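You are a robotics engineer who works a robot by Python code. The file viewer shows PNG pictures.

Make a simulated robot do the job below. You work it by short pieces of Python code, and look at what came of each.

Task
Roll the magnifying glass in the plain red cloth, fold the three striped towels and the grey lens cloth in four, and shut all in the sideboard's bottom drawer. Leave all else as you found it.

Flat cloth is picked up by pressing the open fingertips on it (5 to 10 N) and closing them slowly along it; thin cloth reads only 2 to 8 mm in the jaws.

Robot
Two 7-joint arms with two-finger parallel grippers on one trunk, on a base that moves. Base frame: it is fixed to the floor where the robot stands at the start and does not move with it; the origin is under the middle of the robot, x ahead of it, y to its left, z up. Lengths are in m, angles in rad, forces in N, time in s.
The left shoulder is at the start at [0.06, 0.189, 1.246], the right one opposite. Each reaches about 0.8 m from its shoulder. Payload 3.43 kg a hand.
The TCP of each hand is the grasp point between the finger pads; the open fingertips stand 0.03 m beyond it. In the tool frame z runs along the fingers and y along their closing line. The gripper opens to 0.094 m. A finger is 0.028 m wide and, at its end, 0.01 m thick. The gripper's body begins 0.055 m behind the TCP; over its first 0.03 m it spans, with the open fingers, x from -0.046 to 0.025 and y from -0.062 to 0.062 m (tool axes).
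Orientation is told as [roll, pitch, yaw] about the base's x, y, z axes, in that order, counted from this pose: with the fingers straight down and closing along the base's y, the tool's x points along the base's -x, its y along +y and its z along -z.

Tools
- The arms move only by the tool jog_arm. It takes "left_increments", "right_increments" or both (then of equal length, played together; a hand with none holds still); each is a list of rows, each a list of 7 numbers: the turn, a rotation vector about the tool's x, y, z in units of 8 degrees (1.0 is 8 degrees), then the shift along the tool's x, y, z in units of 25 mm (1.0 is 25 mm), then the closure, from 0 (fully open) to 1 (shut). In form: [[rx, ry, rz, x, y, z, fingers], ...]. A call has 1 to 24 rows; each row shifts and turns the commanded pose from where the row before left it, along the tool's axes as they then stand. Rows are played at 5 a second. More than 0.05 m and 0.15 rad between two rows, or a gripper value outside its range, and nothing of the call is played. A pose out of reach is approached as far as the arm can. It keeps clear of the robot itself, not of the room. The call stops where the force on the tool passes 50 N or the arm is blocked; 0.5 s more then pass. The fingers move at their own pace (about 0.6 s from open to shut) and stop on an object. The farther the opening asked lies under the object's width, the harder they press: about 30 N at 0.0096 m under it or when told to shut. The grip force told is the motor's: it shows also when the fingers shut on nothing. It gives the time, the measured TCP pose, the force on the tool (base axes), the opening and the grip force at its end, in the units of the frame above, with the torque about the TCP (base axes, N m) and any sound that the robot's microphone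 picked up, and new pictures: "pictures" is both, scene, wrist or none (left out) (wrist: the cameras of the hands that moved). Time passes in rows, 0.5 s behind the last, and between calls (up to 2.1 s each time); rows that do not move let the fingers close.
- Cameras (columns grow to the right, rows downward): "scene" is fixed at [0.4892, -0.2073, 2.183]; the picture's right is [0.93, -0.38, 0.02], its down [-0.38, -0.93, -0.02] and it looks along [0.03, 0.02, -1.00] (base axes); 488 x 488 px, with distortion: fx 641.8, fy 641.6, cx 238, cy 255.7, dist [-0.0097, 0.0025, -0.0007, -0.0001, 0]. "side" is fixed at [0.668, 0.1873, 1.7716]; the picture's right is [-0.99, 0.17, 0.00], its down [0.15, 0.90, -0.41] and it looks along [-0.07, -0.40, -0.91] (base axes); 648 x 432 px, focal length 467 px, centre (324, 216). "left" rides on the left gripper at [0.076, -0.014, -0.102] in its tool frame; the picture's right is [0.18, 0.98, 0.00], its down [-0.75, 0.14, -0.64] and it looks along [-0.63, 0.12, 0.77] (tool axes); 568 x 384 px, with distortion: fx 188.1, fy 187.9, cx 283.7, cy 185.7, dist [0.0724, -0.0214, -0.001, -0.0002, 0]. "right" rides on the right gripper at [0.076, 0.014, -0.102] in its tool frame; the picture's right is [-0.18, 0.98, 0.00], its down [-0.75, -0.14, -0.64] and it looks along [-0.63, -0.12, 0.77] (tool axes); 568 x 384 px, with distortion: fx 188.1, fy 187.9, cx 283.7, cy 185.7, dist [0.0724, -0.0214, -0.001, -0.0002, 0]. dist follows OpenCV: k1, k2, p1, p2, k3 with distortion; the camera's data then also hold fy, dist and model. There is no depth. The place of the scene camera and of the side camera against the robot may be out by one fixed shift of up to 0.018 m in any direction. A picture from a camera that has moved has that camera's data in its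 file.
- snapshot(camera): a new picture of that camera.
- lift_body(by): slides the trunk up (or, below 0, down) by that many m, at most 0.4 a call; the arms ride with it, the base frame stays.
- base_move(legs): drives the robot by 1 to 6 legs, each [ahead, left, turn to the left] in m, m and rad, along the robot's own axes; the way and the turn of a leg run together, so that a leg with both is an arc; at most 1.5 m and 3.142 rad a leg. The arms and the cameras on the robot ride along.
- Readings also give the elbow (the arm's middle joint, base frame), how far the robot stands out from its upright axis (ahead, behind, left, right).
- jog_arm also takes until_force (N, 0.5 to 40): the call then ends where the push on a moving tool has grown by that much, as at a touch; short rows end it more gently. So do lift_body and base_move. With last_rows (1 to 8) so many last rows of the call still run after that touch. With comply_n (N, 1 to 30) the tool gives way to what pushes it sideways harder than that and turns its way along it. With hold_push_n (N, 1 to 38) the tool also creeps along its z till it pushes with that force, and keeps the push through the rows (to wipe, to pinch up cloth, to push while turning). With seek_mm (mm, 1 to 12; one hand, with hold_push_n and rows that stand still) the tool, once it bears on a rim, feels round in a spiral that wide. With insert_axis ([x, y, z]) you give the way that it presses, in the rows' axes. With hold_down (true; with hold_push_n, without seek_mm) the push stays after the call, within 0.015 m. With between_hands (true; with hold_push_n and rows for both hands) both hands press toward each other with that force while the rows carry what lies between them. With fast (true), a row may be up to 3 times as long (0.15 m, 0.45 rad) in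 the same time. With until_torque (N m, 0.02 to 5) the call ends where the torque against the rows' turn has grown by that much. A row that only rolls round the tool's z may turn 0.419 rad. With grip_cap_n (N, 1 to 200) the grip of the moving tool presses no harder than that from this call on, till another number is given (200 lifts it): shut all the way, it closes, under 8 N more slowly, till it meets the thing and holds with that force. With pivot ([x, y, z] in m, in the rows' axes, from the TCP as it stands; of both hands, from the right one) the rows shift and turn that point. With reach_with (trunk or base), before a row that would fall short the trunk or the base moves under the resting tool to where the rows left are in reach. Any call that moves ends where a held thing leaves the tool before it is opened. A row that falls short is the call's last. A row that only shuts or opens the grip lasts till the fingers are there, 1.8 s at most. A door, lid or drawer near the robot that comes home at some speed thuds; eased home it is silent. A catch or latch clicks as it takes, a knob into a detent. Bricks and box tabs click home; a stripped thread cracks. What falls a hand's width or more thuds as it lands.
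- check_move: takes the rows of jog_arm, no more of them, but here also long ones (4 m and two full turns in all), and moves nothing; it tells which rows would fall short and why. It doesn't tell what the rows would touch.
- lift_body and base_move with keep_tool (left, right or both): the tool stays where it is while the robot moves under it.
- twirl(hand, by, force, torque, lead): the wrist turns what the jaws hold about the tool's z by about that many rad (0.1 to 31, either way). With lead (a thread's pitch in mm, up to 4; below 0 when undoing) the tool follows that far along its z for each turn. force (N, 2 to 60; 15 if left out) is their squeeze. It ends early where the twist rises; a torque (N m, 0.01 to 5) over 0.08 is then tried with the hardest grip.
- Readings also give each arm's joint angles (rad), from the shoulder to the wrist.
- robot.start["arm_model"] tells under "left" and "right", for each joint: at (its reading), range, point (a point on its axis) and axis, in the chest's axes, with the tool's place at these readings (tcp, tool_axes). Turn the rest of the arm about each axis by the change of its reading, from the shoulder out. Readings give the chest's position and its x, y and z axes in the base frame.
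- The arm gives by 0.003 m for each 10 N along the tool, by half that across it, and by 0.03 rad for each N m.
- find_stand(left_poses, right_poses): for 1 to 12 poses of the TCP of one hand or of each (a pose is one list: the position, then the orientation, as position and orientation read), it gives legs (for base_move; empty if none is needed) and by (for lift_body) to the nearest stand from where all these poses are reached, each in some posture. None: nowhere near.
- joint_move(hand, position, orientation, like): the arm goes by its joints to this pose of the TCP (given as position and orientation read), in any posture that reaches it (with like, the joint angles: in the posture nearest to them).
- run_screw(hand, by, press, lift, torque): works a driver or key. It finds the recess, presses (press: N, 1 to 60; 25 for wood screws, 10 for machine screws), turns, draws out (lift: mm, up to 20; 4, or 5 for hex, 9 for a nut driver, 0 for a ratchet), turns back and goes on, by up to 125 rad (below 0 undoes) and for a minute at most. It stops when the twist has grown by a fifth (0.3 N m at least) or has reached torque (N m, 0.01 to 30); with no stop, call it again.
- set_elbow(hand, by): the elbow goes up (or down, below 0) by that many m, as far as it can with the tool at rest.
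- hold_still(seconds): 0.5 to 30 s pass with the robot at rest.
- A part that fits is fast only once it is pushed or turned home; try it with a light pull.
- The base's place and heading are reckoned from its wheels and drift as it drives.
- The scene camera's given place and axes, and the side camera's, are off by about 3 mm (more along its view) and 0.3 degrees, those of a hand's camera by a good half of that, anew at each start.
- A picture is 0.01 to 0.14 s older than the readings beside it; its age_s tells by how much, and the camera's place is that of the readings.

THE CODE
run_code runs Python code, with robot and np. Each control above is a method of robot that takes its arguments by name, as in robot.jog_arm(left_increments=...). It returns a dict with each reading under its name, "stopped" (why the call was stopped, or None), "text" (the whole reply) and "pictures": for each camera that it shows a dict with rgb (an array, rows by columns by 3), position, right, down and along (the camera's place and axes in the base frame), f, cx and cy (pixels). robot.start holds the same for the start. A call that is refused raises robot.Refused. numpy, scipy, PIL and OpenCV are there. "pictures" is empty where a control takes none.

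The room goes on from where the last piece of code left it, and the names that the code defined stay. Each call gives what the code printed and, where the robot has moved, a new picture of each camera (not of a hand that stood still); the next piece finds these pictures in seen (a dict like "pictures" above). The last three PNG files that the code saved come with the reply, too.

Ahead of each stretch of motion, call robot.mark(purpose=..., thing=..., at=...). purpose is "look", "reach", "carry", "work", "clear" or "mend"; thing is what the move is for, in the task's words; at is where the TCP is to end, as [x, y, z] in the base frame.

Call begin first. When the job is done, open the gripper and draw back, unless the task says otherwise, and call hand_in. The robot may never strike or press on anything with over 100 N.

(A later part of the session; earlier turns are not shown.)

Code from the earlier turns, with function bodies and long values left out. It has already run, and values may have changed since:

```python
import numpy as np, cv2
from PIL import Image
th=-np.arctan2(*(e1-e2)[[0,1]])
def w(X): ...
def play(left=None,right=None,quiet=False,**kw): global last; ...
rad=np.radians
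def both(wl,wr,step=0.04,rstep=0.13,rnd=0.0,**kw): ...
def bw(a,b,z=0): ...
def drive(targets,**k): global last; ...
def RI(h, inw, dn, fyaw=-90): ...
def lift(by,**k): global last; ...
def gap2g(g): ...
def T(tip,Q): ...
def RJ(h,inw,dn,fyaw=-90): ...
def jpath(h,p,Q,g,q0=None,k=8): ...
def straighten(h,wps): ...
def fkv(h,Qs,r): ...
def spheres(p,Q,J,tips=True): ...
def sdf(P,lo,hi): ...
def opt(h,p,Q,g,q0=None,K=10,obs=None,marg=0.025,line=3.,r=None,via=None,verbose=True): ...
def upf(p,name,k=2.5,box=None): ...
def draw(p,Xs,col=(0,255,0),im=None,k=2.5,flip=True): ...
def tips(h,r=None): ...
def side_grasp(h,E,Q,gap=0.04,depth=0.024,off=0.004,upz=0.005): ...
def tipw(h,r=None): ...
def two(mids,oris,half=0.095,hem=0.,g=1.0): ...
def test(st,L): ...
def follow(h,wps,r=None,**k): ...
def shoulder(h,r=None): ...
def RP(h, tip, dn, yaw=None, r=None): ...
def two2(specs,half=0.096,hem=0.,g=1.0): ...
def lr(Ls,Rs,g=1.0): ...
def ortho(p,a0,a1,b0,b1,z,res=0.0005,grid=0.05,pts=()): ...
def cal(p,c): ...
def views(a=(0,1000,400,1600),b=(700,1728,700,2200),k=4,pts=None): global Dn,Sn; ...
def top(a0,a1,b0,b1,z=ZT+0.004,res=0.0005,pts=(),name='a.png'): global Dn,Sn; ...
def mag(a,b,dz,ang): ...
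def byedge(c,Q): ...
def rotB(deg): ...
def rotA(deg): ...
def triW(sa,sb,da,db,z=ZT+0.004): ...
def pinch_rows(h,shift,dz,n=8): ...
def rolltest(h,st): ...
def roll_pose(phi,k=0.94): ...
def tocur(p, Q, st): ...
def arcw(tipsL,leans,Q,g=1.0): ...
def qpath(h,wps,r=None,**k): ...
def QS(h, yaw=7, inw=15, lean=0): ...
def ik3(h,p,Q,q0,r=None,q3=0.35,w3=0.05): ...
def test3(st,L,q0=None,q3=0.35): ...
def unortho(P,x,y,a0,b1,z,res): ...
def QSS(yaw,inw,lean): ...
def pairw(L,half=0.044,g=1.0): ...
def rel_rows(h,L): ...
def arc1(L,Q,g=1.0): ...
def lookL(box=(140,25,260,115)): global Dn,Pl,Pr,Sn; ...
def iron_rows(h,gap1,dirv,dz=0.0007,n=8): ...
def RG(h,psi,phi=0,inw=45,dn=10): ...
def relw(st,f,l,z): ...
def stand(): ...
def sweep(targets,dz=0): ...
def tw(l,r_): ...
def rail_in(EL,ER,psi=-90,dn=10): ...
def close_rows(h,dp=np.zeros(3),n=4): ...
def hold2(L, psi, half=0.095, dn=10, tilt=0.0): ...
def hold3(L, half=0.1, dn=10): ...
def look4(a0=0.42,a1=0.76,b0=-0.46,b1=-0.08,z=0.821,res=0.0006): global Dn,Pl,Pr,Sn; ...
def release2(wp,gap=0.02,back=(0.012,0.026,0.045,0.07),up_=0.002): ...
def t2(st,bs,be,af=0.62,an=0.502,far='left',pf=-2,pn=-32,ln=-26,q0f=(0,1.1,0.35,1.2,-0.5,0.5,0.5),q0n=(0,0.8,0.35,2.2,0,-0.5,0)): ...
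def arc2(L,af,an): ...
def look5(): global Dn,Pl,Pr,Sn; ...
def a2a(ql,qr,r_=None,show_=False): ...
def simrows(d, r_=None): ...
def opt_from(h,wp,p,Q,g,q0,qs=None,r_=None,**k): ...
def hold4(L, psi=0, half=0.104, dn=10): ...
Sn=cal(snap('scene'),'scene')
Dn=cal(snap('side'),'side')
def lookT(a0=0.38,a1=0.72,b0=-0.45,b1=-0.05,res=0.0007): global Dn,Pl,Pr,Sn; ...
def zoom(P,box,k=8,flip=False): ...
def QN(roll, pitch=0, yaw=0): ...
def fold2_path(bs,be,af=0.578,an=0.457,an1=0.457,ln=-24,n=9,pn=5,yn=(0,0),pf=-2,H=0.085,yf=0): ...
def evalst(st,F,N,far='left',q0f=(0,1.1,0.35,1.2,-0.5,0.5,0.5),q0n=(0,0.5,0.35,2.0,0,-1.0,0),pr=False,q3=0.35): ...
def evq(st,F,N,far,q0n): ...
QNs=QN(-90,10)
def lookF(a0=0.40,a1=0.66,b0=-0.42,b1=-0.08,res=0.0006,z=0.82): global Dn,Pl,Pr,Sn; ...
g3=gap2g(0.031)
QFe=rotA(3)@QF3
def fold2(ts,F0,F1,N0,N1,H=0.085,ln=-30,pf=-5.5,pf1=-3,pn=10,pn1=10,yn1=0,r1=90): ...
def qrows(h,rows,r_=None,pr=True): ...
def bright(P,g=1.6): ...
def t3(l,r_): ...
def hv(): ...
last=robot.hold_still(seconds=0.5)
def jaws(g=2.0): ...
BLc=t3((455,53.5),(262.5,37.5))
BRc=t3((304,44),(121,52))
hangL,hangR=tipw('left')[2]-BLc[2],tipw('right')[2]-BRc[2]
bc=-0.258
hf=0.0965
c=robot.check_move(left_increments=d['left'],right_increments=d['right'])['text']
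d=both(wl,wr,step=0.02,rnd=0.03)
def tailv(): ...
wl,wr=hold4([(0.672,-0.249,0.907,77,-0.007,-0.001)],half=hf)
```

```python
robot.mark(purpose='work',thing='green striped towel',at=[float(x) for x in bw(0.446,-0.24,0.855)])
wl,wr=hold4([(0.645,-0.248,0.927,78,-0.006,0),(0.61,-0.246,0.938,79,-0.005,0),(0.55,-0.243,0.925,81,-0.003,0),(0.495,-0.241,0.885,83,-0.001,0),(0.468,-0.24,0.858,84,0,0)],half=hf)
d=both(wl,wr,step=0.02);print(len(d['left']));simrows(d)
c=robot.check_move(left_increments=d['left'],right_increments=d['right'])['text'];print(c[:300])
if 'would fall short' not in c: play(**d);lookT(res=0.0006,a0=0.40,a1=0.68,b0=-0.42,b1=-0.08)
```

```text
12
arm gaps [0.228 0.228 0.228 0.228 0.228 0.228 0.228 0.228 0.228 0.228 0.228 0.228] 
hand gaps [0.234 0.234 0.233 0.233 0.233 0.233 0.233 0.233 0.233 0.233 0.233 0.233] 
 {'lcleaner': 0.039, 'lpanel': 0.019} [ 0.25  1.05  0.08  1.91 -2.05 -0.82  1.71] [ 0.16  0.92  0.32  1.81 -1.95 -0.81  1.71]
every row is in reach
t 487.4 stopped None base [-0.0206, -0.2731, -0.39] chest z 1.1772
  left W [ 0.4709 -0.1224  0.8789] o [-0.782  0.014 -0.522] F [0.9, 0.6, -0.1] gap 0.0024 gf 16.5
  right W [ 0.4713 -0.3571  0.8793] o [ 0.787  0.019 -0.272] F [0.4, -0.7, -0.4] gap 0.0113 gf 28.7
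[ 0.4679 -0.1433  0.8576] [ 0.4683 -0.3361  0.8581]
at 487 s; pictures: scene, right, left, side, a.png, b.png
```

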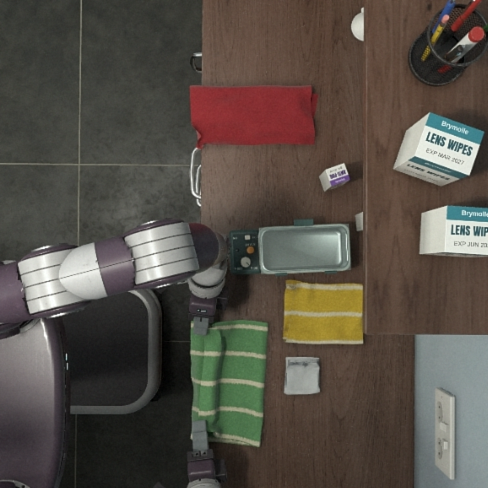

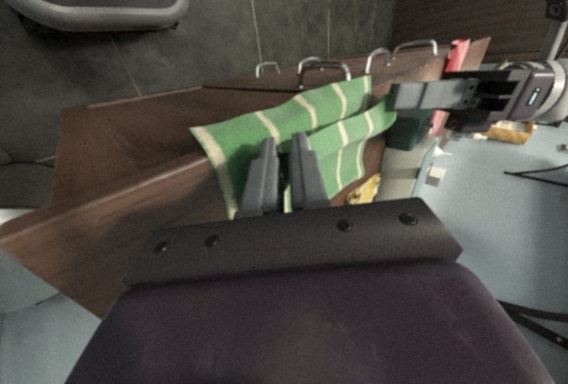

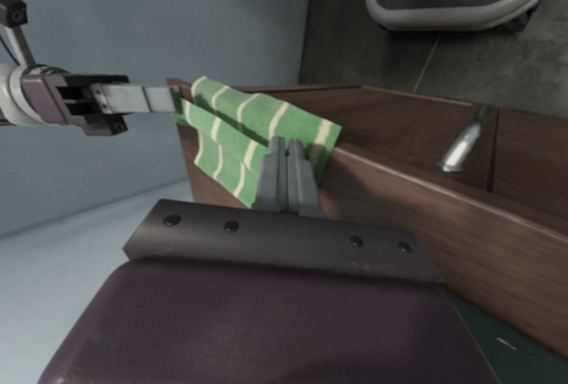

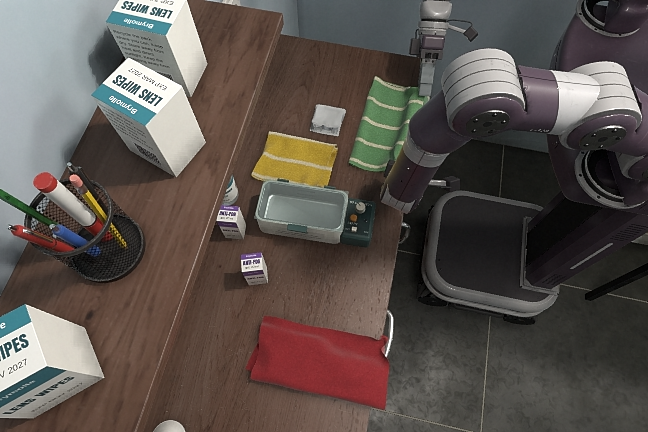

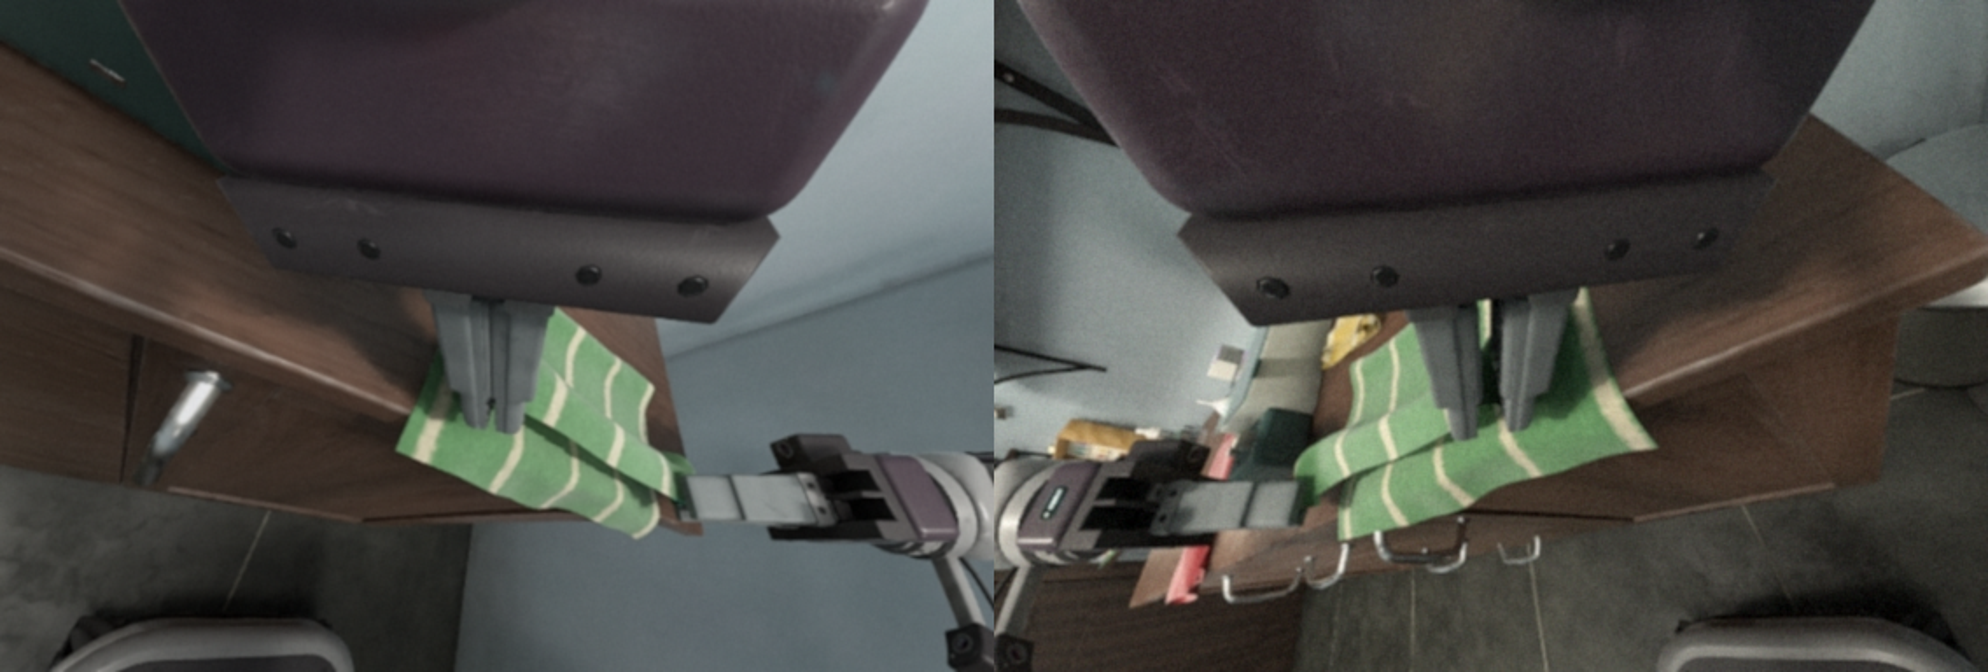

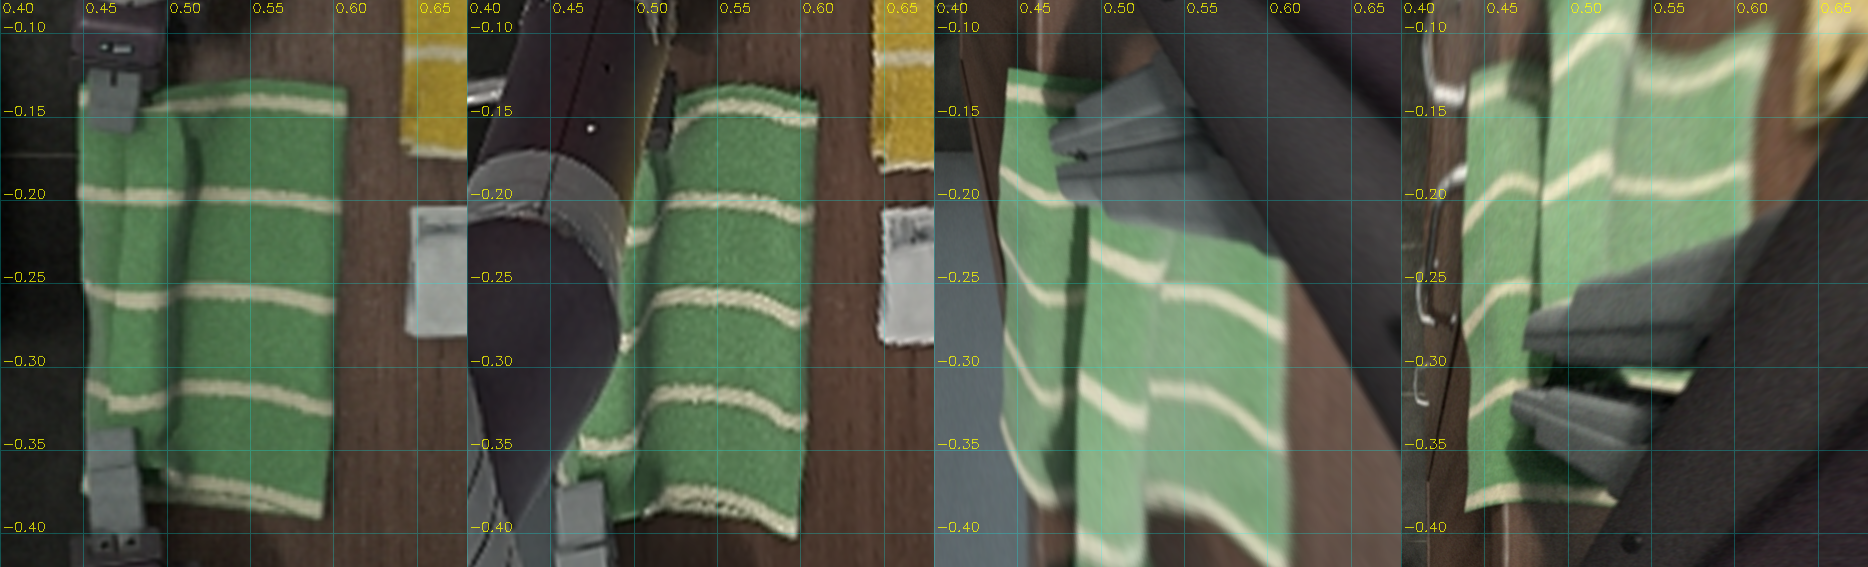

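```python
wl,wr=hold4([(0.452,-0.24,0.846,85,-0.002,0),(0.440,-0.24,0.835,85,-0.0035,0)],half=hf)
d=both(wl,wr,step=0.012);simrows(d);play(**d);lookT(res=0.0006,a0=0.40,a1=0.68,b0=-0.42,b1=-0.08)
```

```text
arm gaps [0.228 0.228 0.228 0.228] 
hand gaps [0.234 0.234 0.234 0.234] 
 {'lsb': 0.039, 'lpanel': 0.019, 'rsb': 0.039} [ 0.27  1.07  0.17  1.93 -1.98 -0.77  1.6 ] [ 0.17  0.95  0.39  1.8  -1.89 -0.78  1.62]
t 488.6 stopped None base [-0.0205, -0.2731, -0.39] chest z 1.1772
  left W [ 0.44   -0.1227  0.8567] o [-0.779  0.039 -0.522] F [0.9, -0.1, 0.3] gap 0.0024 gf 16.1
  right W [ 0.4463 -0.3573  0.8558] o [ 0.776  0.037 -0.274] F [0.3, -0.5, -0.5] gap 0.0113 gf 28.2
[ 0.4365 -0.1435  0.8354] [ 0.443  -0.3365  0.8344]
at 489 s; pictures: scene, right, left, side, a.png, b.png
```

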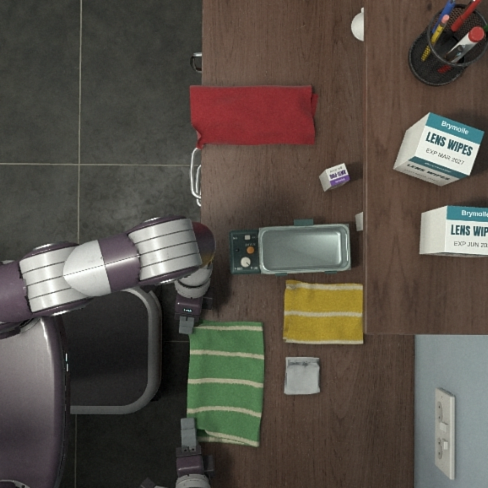

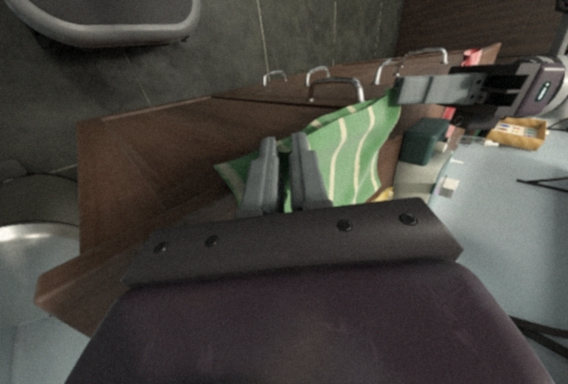

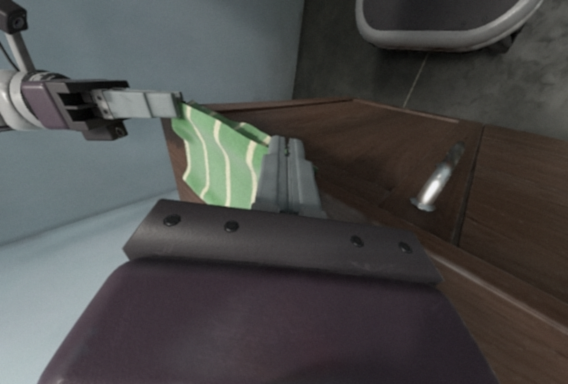

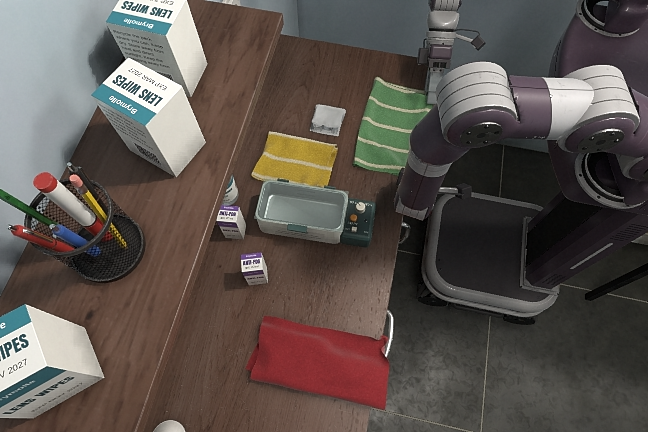

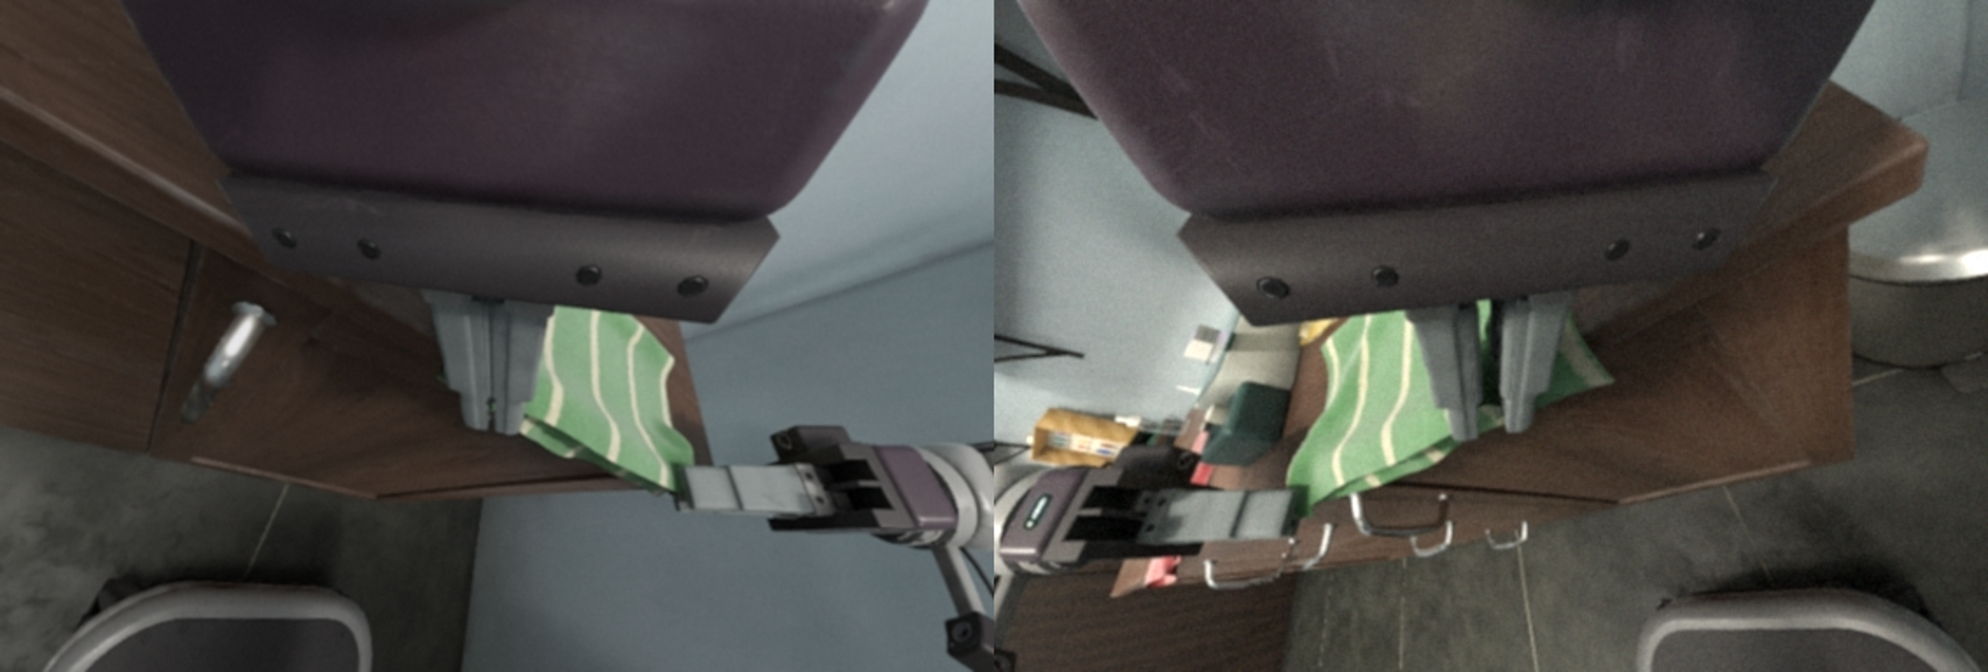

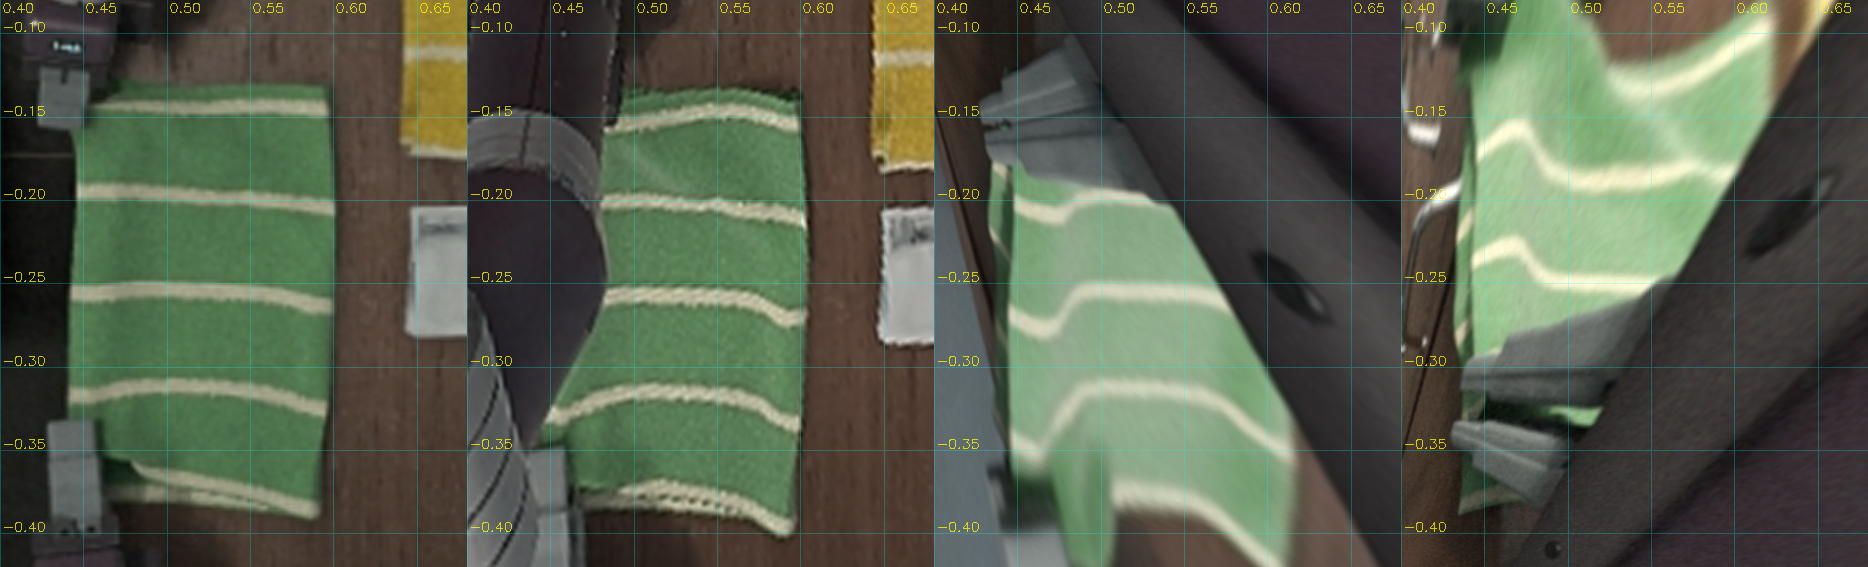

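```python
rl,rr=release2(wl[-1],gap=0.022),release2(wr[-1],gap=0.028)
robot.mark(purpose='clear',thing='green striped towel',at=[float(x) for x in rr[-1][0]])
play(left=rel_rows('left',rl),right=rel_rows('right',rr));lookT(res=0.0006,a0=0.40,a1=0.68,b0=-0.42,b1=-0.08)
```

```text
t 490.3 stopped None base [-0.0206, -0.2731, -0.39] chest z 1.1772
  left W [ 0.4467 -0.0735  0.9074] o [-0.783  0.038 -0.517] F [1.6, 0.5, 0.5] gap 0.0223 gf 0.1
  right W [ 0.4546 -0.4071  0.908 ] o [ 0.785  0.035 -0.274] F [0.3, -0.6, -0.5] gap 0.0283 gf 0.0
[ 0.4433 -0.0944  0.8862] [ 0.4512 -0.3862  0.8868]
at 491 s; pictures: scene, right, left, side, a.png, b.png
```

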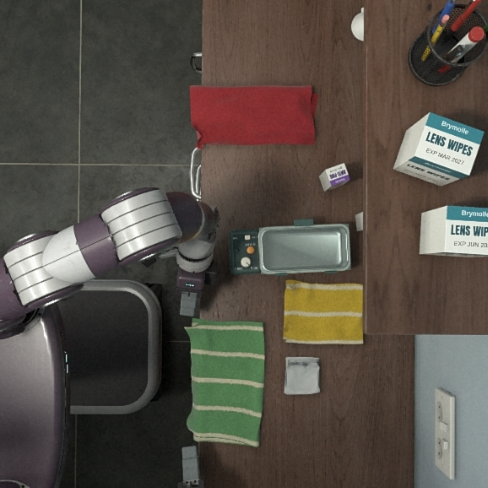

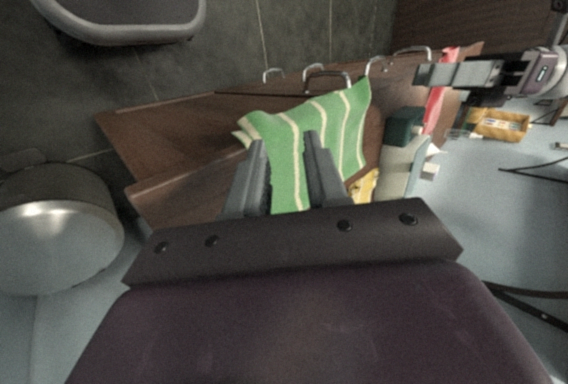

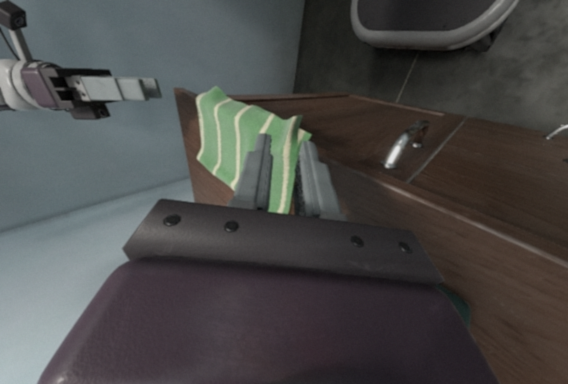

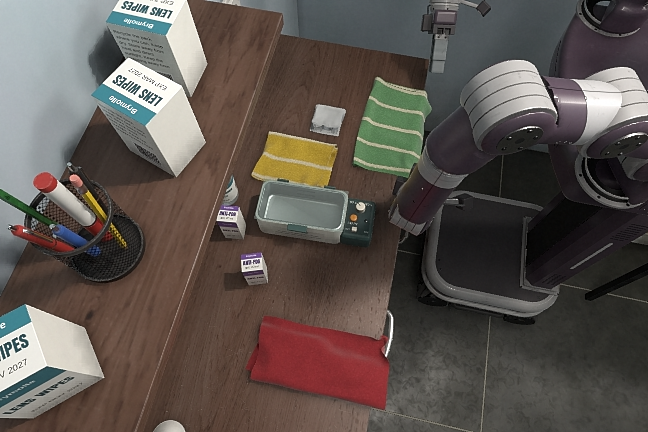

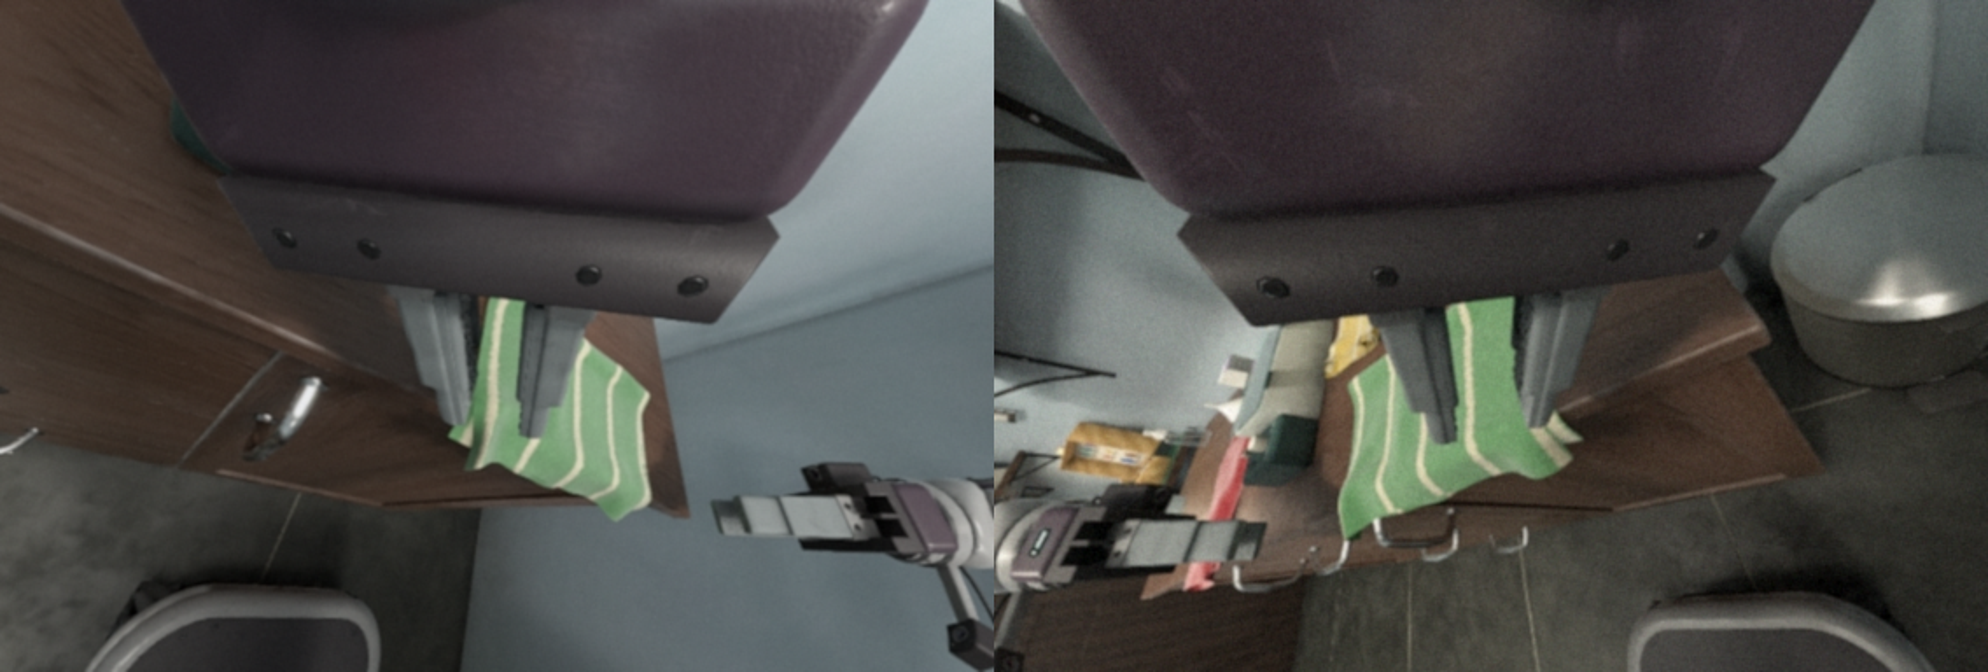

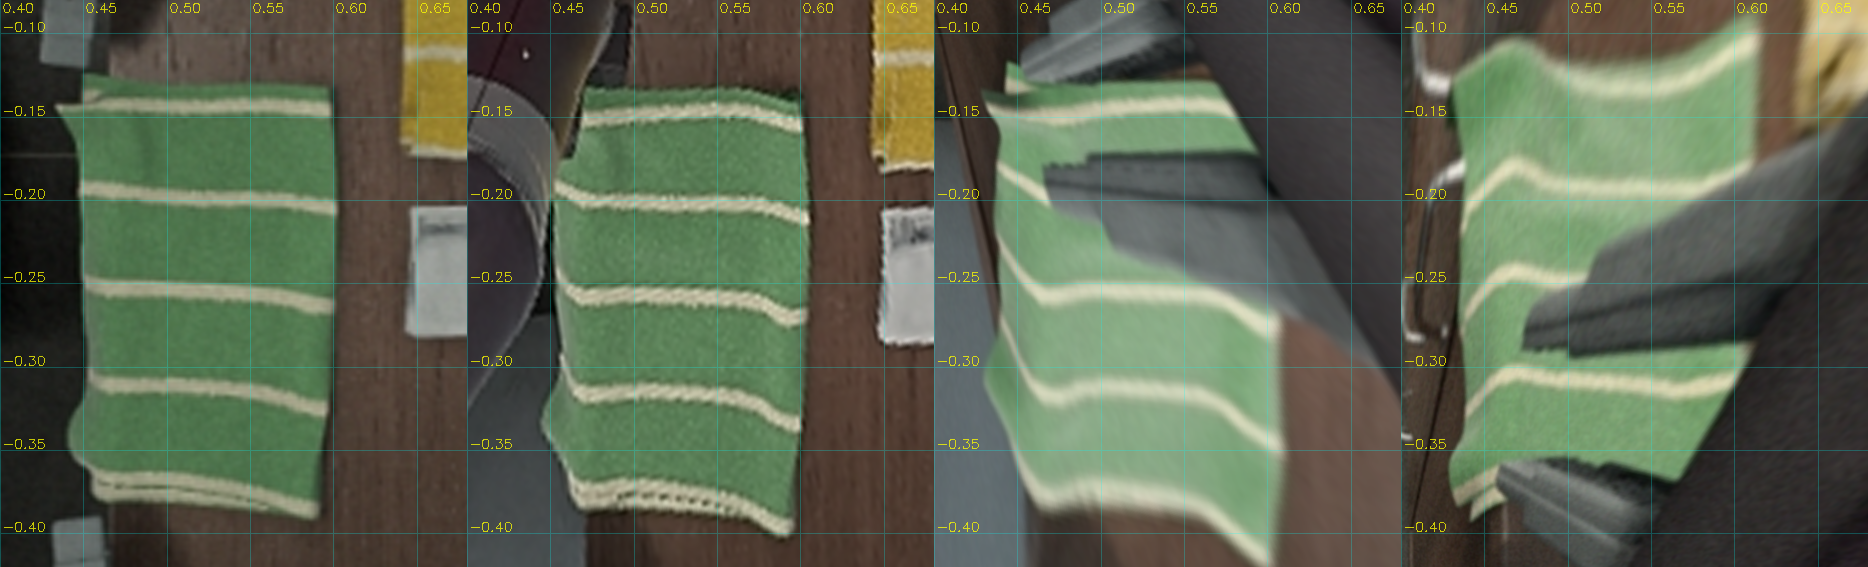

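```python
robot.mark(purpose='reach',thing='green striped towel',at=[float(x) for x in T((0.58,-0.378,0.85),QFe)])
sweep([(0.092,-0.099,th+rad(-29.5))],dz=0.0)
lift(0.065);drive([(0.092,-0.099,th+rad(-29.5))])
lookT(a0=0.40,a1=0.74,b0=-0.5,b1=-0.02,res=0.0008)
Ll=opt('left',T((0.579,-0.378,0.853),QFe),QFe,g3,q0=np.array((-0.4,1.6,-0.1,0.9,-0.1,0.75,0.99)),K=16)
Lr=opt('right',T((0.415,-0.378,0.809),QNs),QNs,gap2g(0.06),q0=np.array((0,1.7,0.6,1.3,-0.55,-1.8,1.33)),K=16)
d=dict(left=rel_rows('left',Ll),right=rel_rows('right',Lr));simrows(d)
print(np.array([w(x[0]+0.03*x[1][:,2]) for x in Ll]).round(3)[::2]);print(np.array([w(x[0]+0.03*x[1][:,2]) for x in Lr]).round(3)[::2])
print(robot.check_move(left_increments=d['left'],right_increments=d['right'])['text'][:400])
```

```text
{'lsb': 0.092, 'lcleaner': 0.028, 'lpanel': 0.042, 'rsb': 0.095, 'base-sb': 0.078}
t 492.1 stopped None base [-0.0205, -0.2731, -0.39] chest z 1.2417
  left W [ 0.4472 -0.0736  0.9713] o [-0.783  0.038 -0.518] F [0.7, 0.9, 0.7] gap 0.0223 gf 0.0
  right W [ 0.455  -0.4065  0.9723] o [ 0.785  0.037 -0.274] F [0.5, -0.9, -0.5] gap 0.0283 gf 0.0
[[-0.0358  0.1587 -0.5226]]
t 494.4 stopped None base [0.0488, -0.1242, -0.907] chest z 1.2419
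  left W [ 0.4981 -0.1143  0.9722] o [-0.784  0.038 -1.037] F [0.9, -0.8, -0.2] gap 0.0223 gf 0.0
  right W [ 0.3397 -0.4069  0.9729] o [ 0.784  0.037 -0.792] F [-0.1, -1.1, -0.5] gap 0.0283 gf 0.0
base W [ 0.0931 -0.0956] -0.5092509210009516
[ 0.4849 -0.1308  0.951 ] [ 0.3471 -0.387   0.9517]
left end [-0.42  1.5  -0.16  1.03 -0.16  0.76  1.05] err 0.0001 off line 0.011 clear {'sb': 0.03}
right end [ 0.08  1.71  0.49  1.48 -0.61 -1.84  1.27] err 0.0 off line 0.008 clear {'sb': 0.042}
arm gaps [0.228 0.228 0.228 0.228 0.228 0.228 0.226 0.224 0.22  0.214 0.208 0.199
 0.181 0.163 0.151 0.143] 
hand gaps [0.317 0.304 0.287 0.271 0.255 0.239 0.224 0.21  0.189 0.167 0.148 0.136
 0.13  0.132 0.141 0.151] 
 {} [-0.42  1.55 -0.26  1.08 -0.16  0.76  1.05] [ 0.08  1.66  0.59  1.41 -0.61 -1.83  1.28]
[[ 0.493 -0.15   0.942]
 [ 0.507 -0.184  0.925]
 [ 0.522 -0.214  0.91 ]
 [ 0.538 -0.243  0.896]
 [ 0.553 -0.272  0.884]
 [ 0.565 -0.302  0.873]
 [ 0.574 -0.333  0.864]
 [ 0.579 -0.364  0.856]]
[[ 0.353 -0.385  0.943]
 [ 0.363 -0.382  0.924]
 [ 0.374 -0.379  0.907]
 [ 0.385 -0.377  0.889]
 [ 0.395 -0.376  0.871]
 [ 0.404 -0.375  0.852]
 [ 0.412 -0.376  0.833]
 [ 0.416 -0.377  0.816]]
every row is in reach
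at 494 s; pictures: scene, right, left, side, a.png, b.png
```

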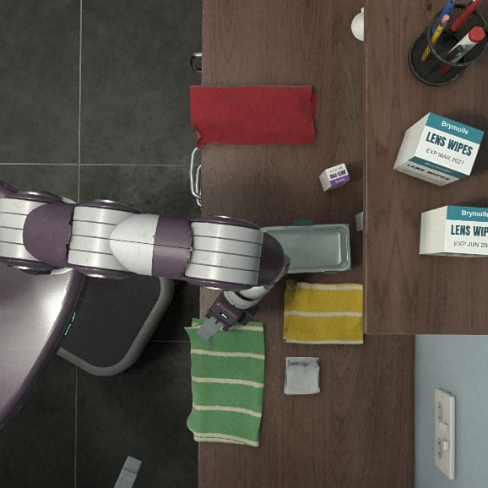

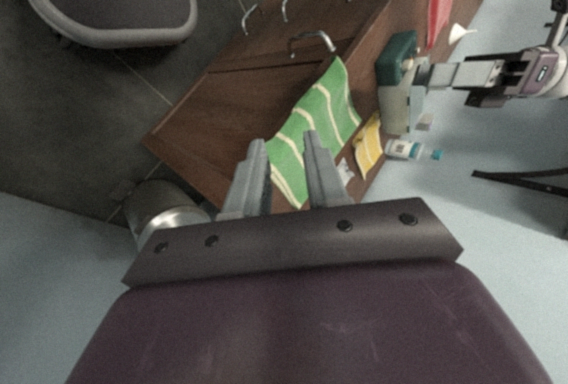

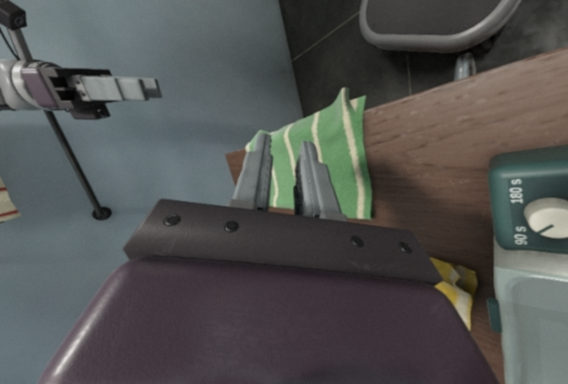

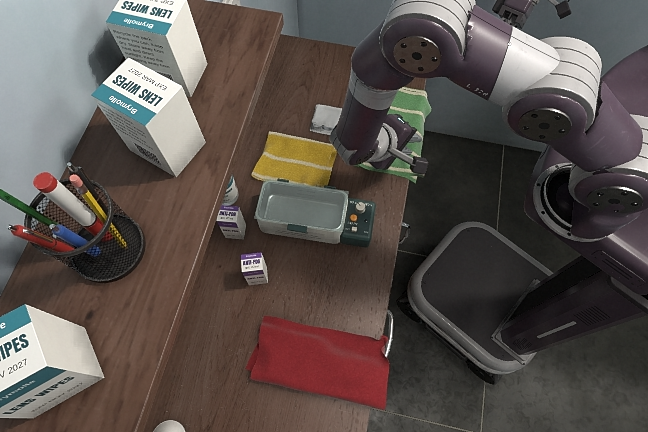

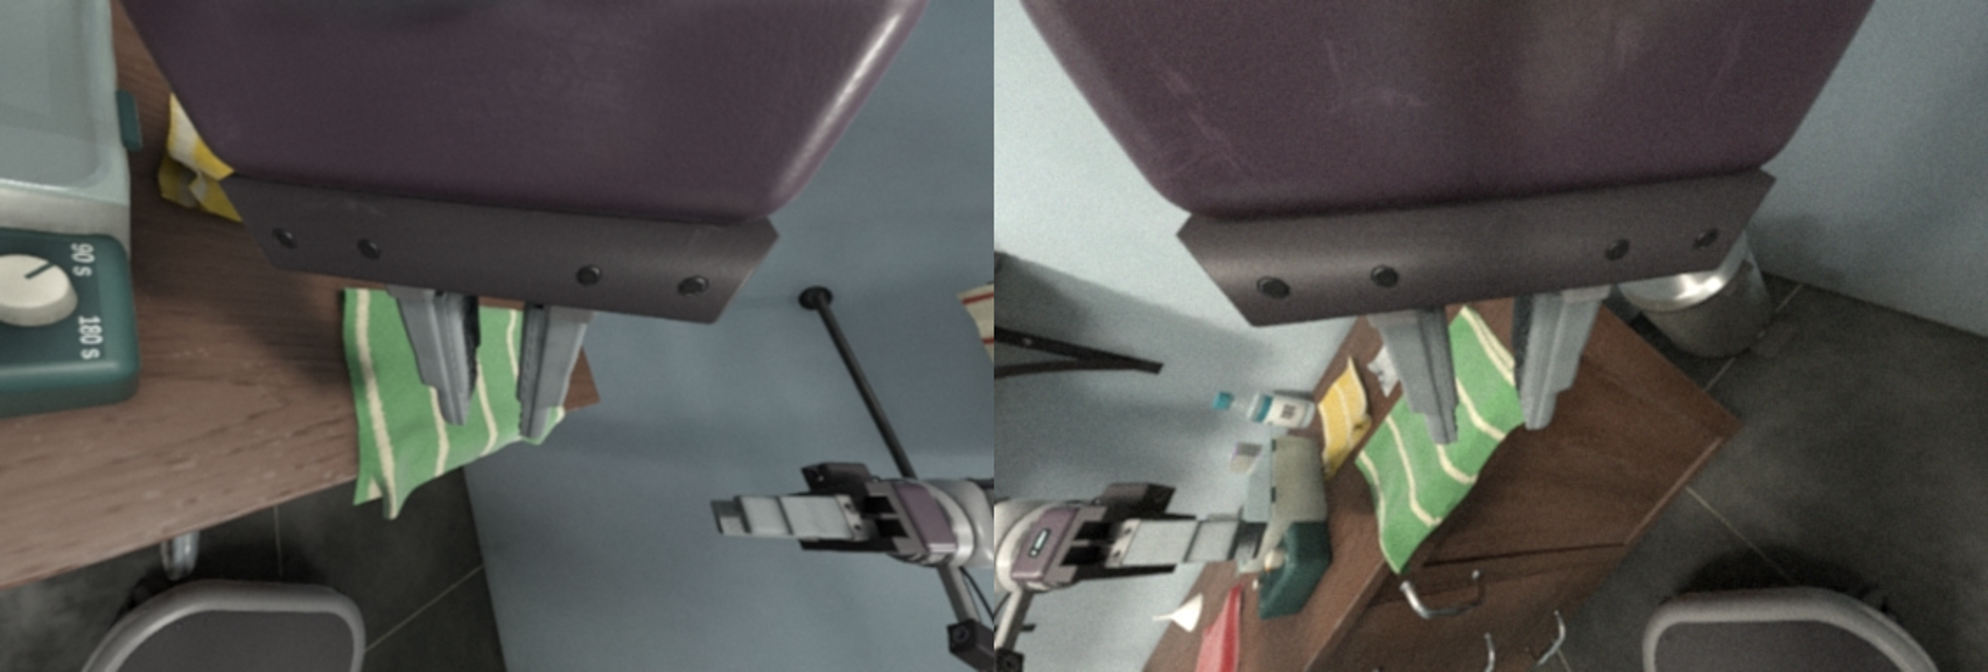

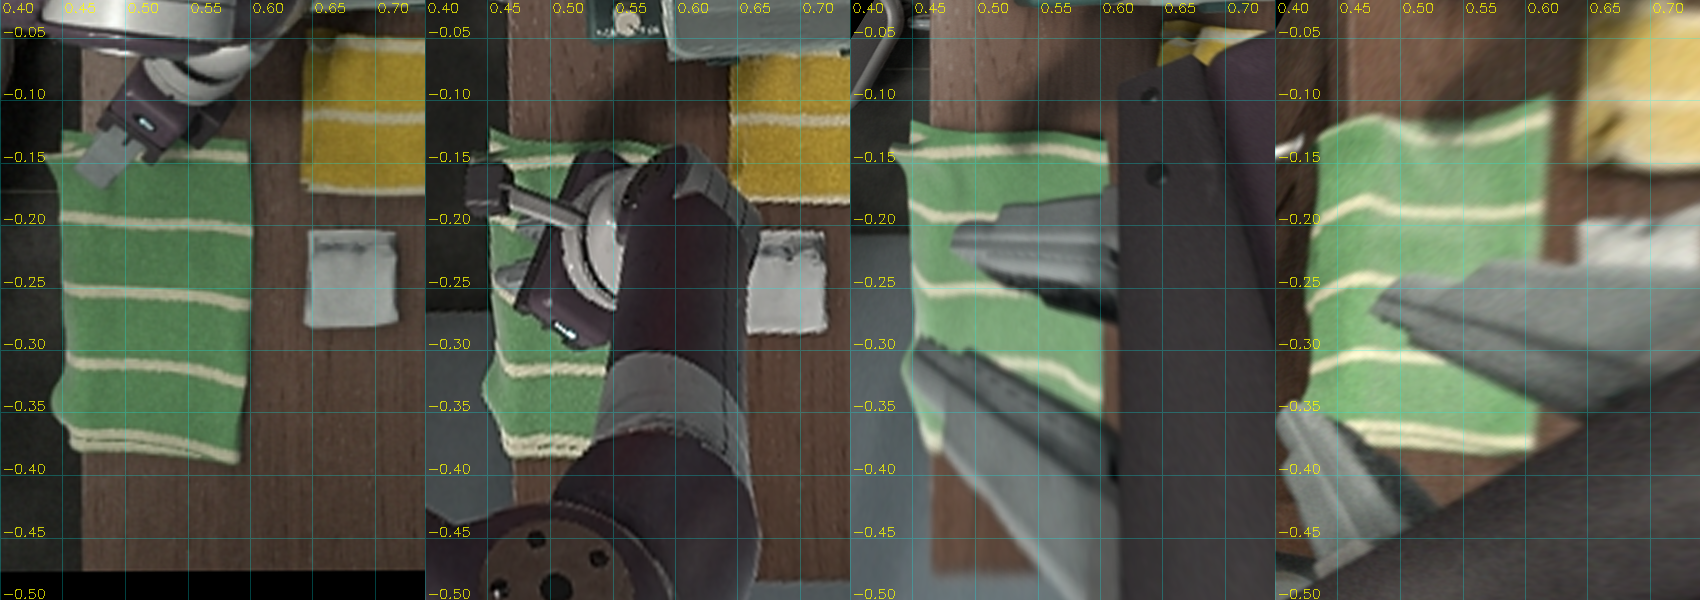

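```python
play(**d);print(last['left_joint angles'],last['right_joint angles']);lookF()
```

```text
t 498.7 stopped None base [0.0488, -0.1242, -0.907] chest z 1.2416
  left W [ 0.5755 -0.3804  0.8825] o [ 0.052 -0.099 -0.4  ] F [-0.1, 1.0, 0.3] gap 0.0314 gf 0.1
  right W [ 0.3863 -0.3789  0.8136] o [ 1.398  0.    -1.965] F [0.0, -2.7, 0.5] gap 0.0602 gf 0.1
[-0.422, 1.553, -0.293, 1.126, -0.164, 0.744, 1.058] [0.079, 1.653, 0.599, 1.405, -0.607, -1.826, 1.281]
[ 0.5784 -0.3788  0.8527] [ 0.4159 -0.3788  0.8084]
at 499 s; pictures: scene, right, left, side, a.png, b.png
```

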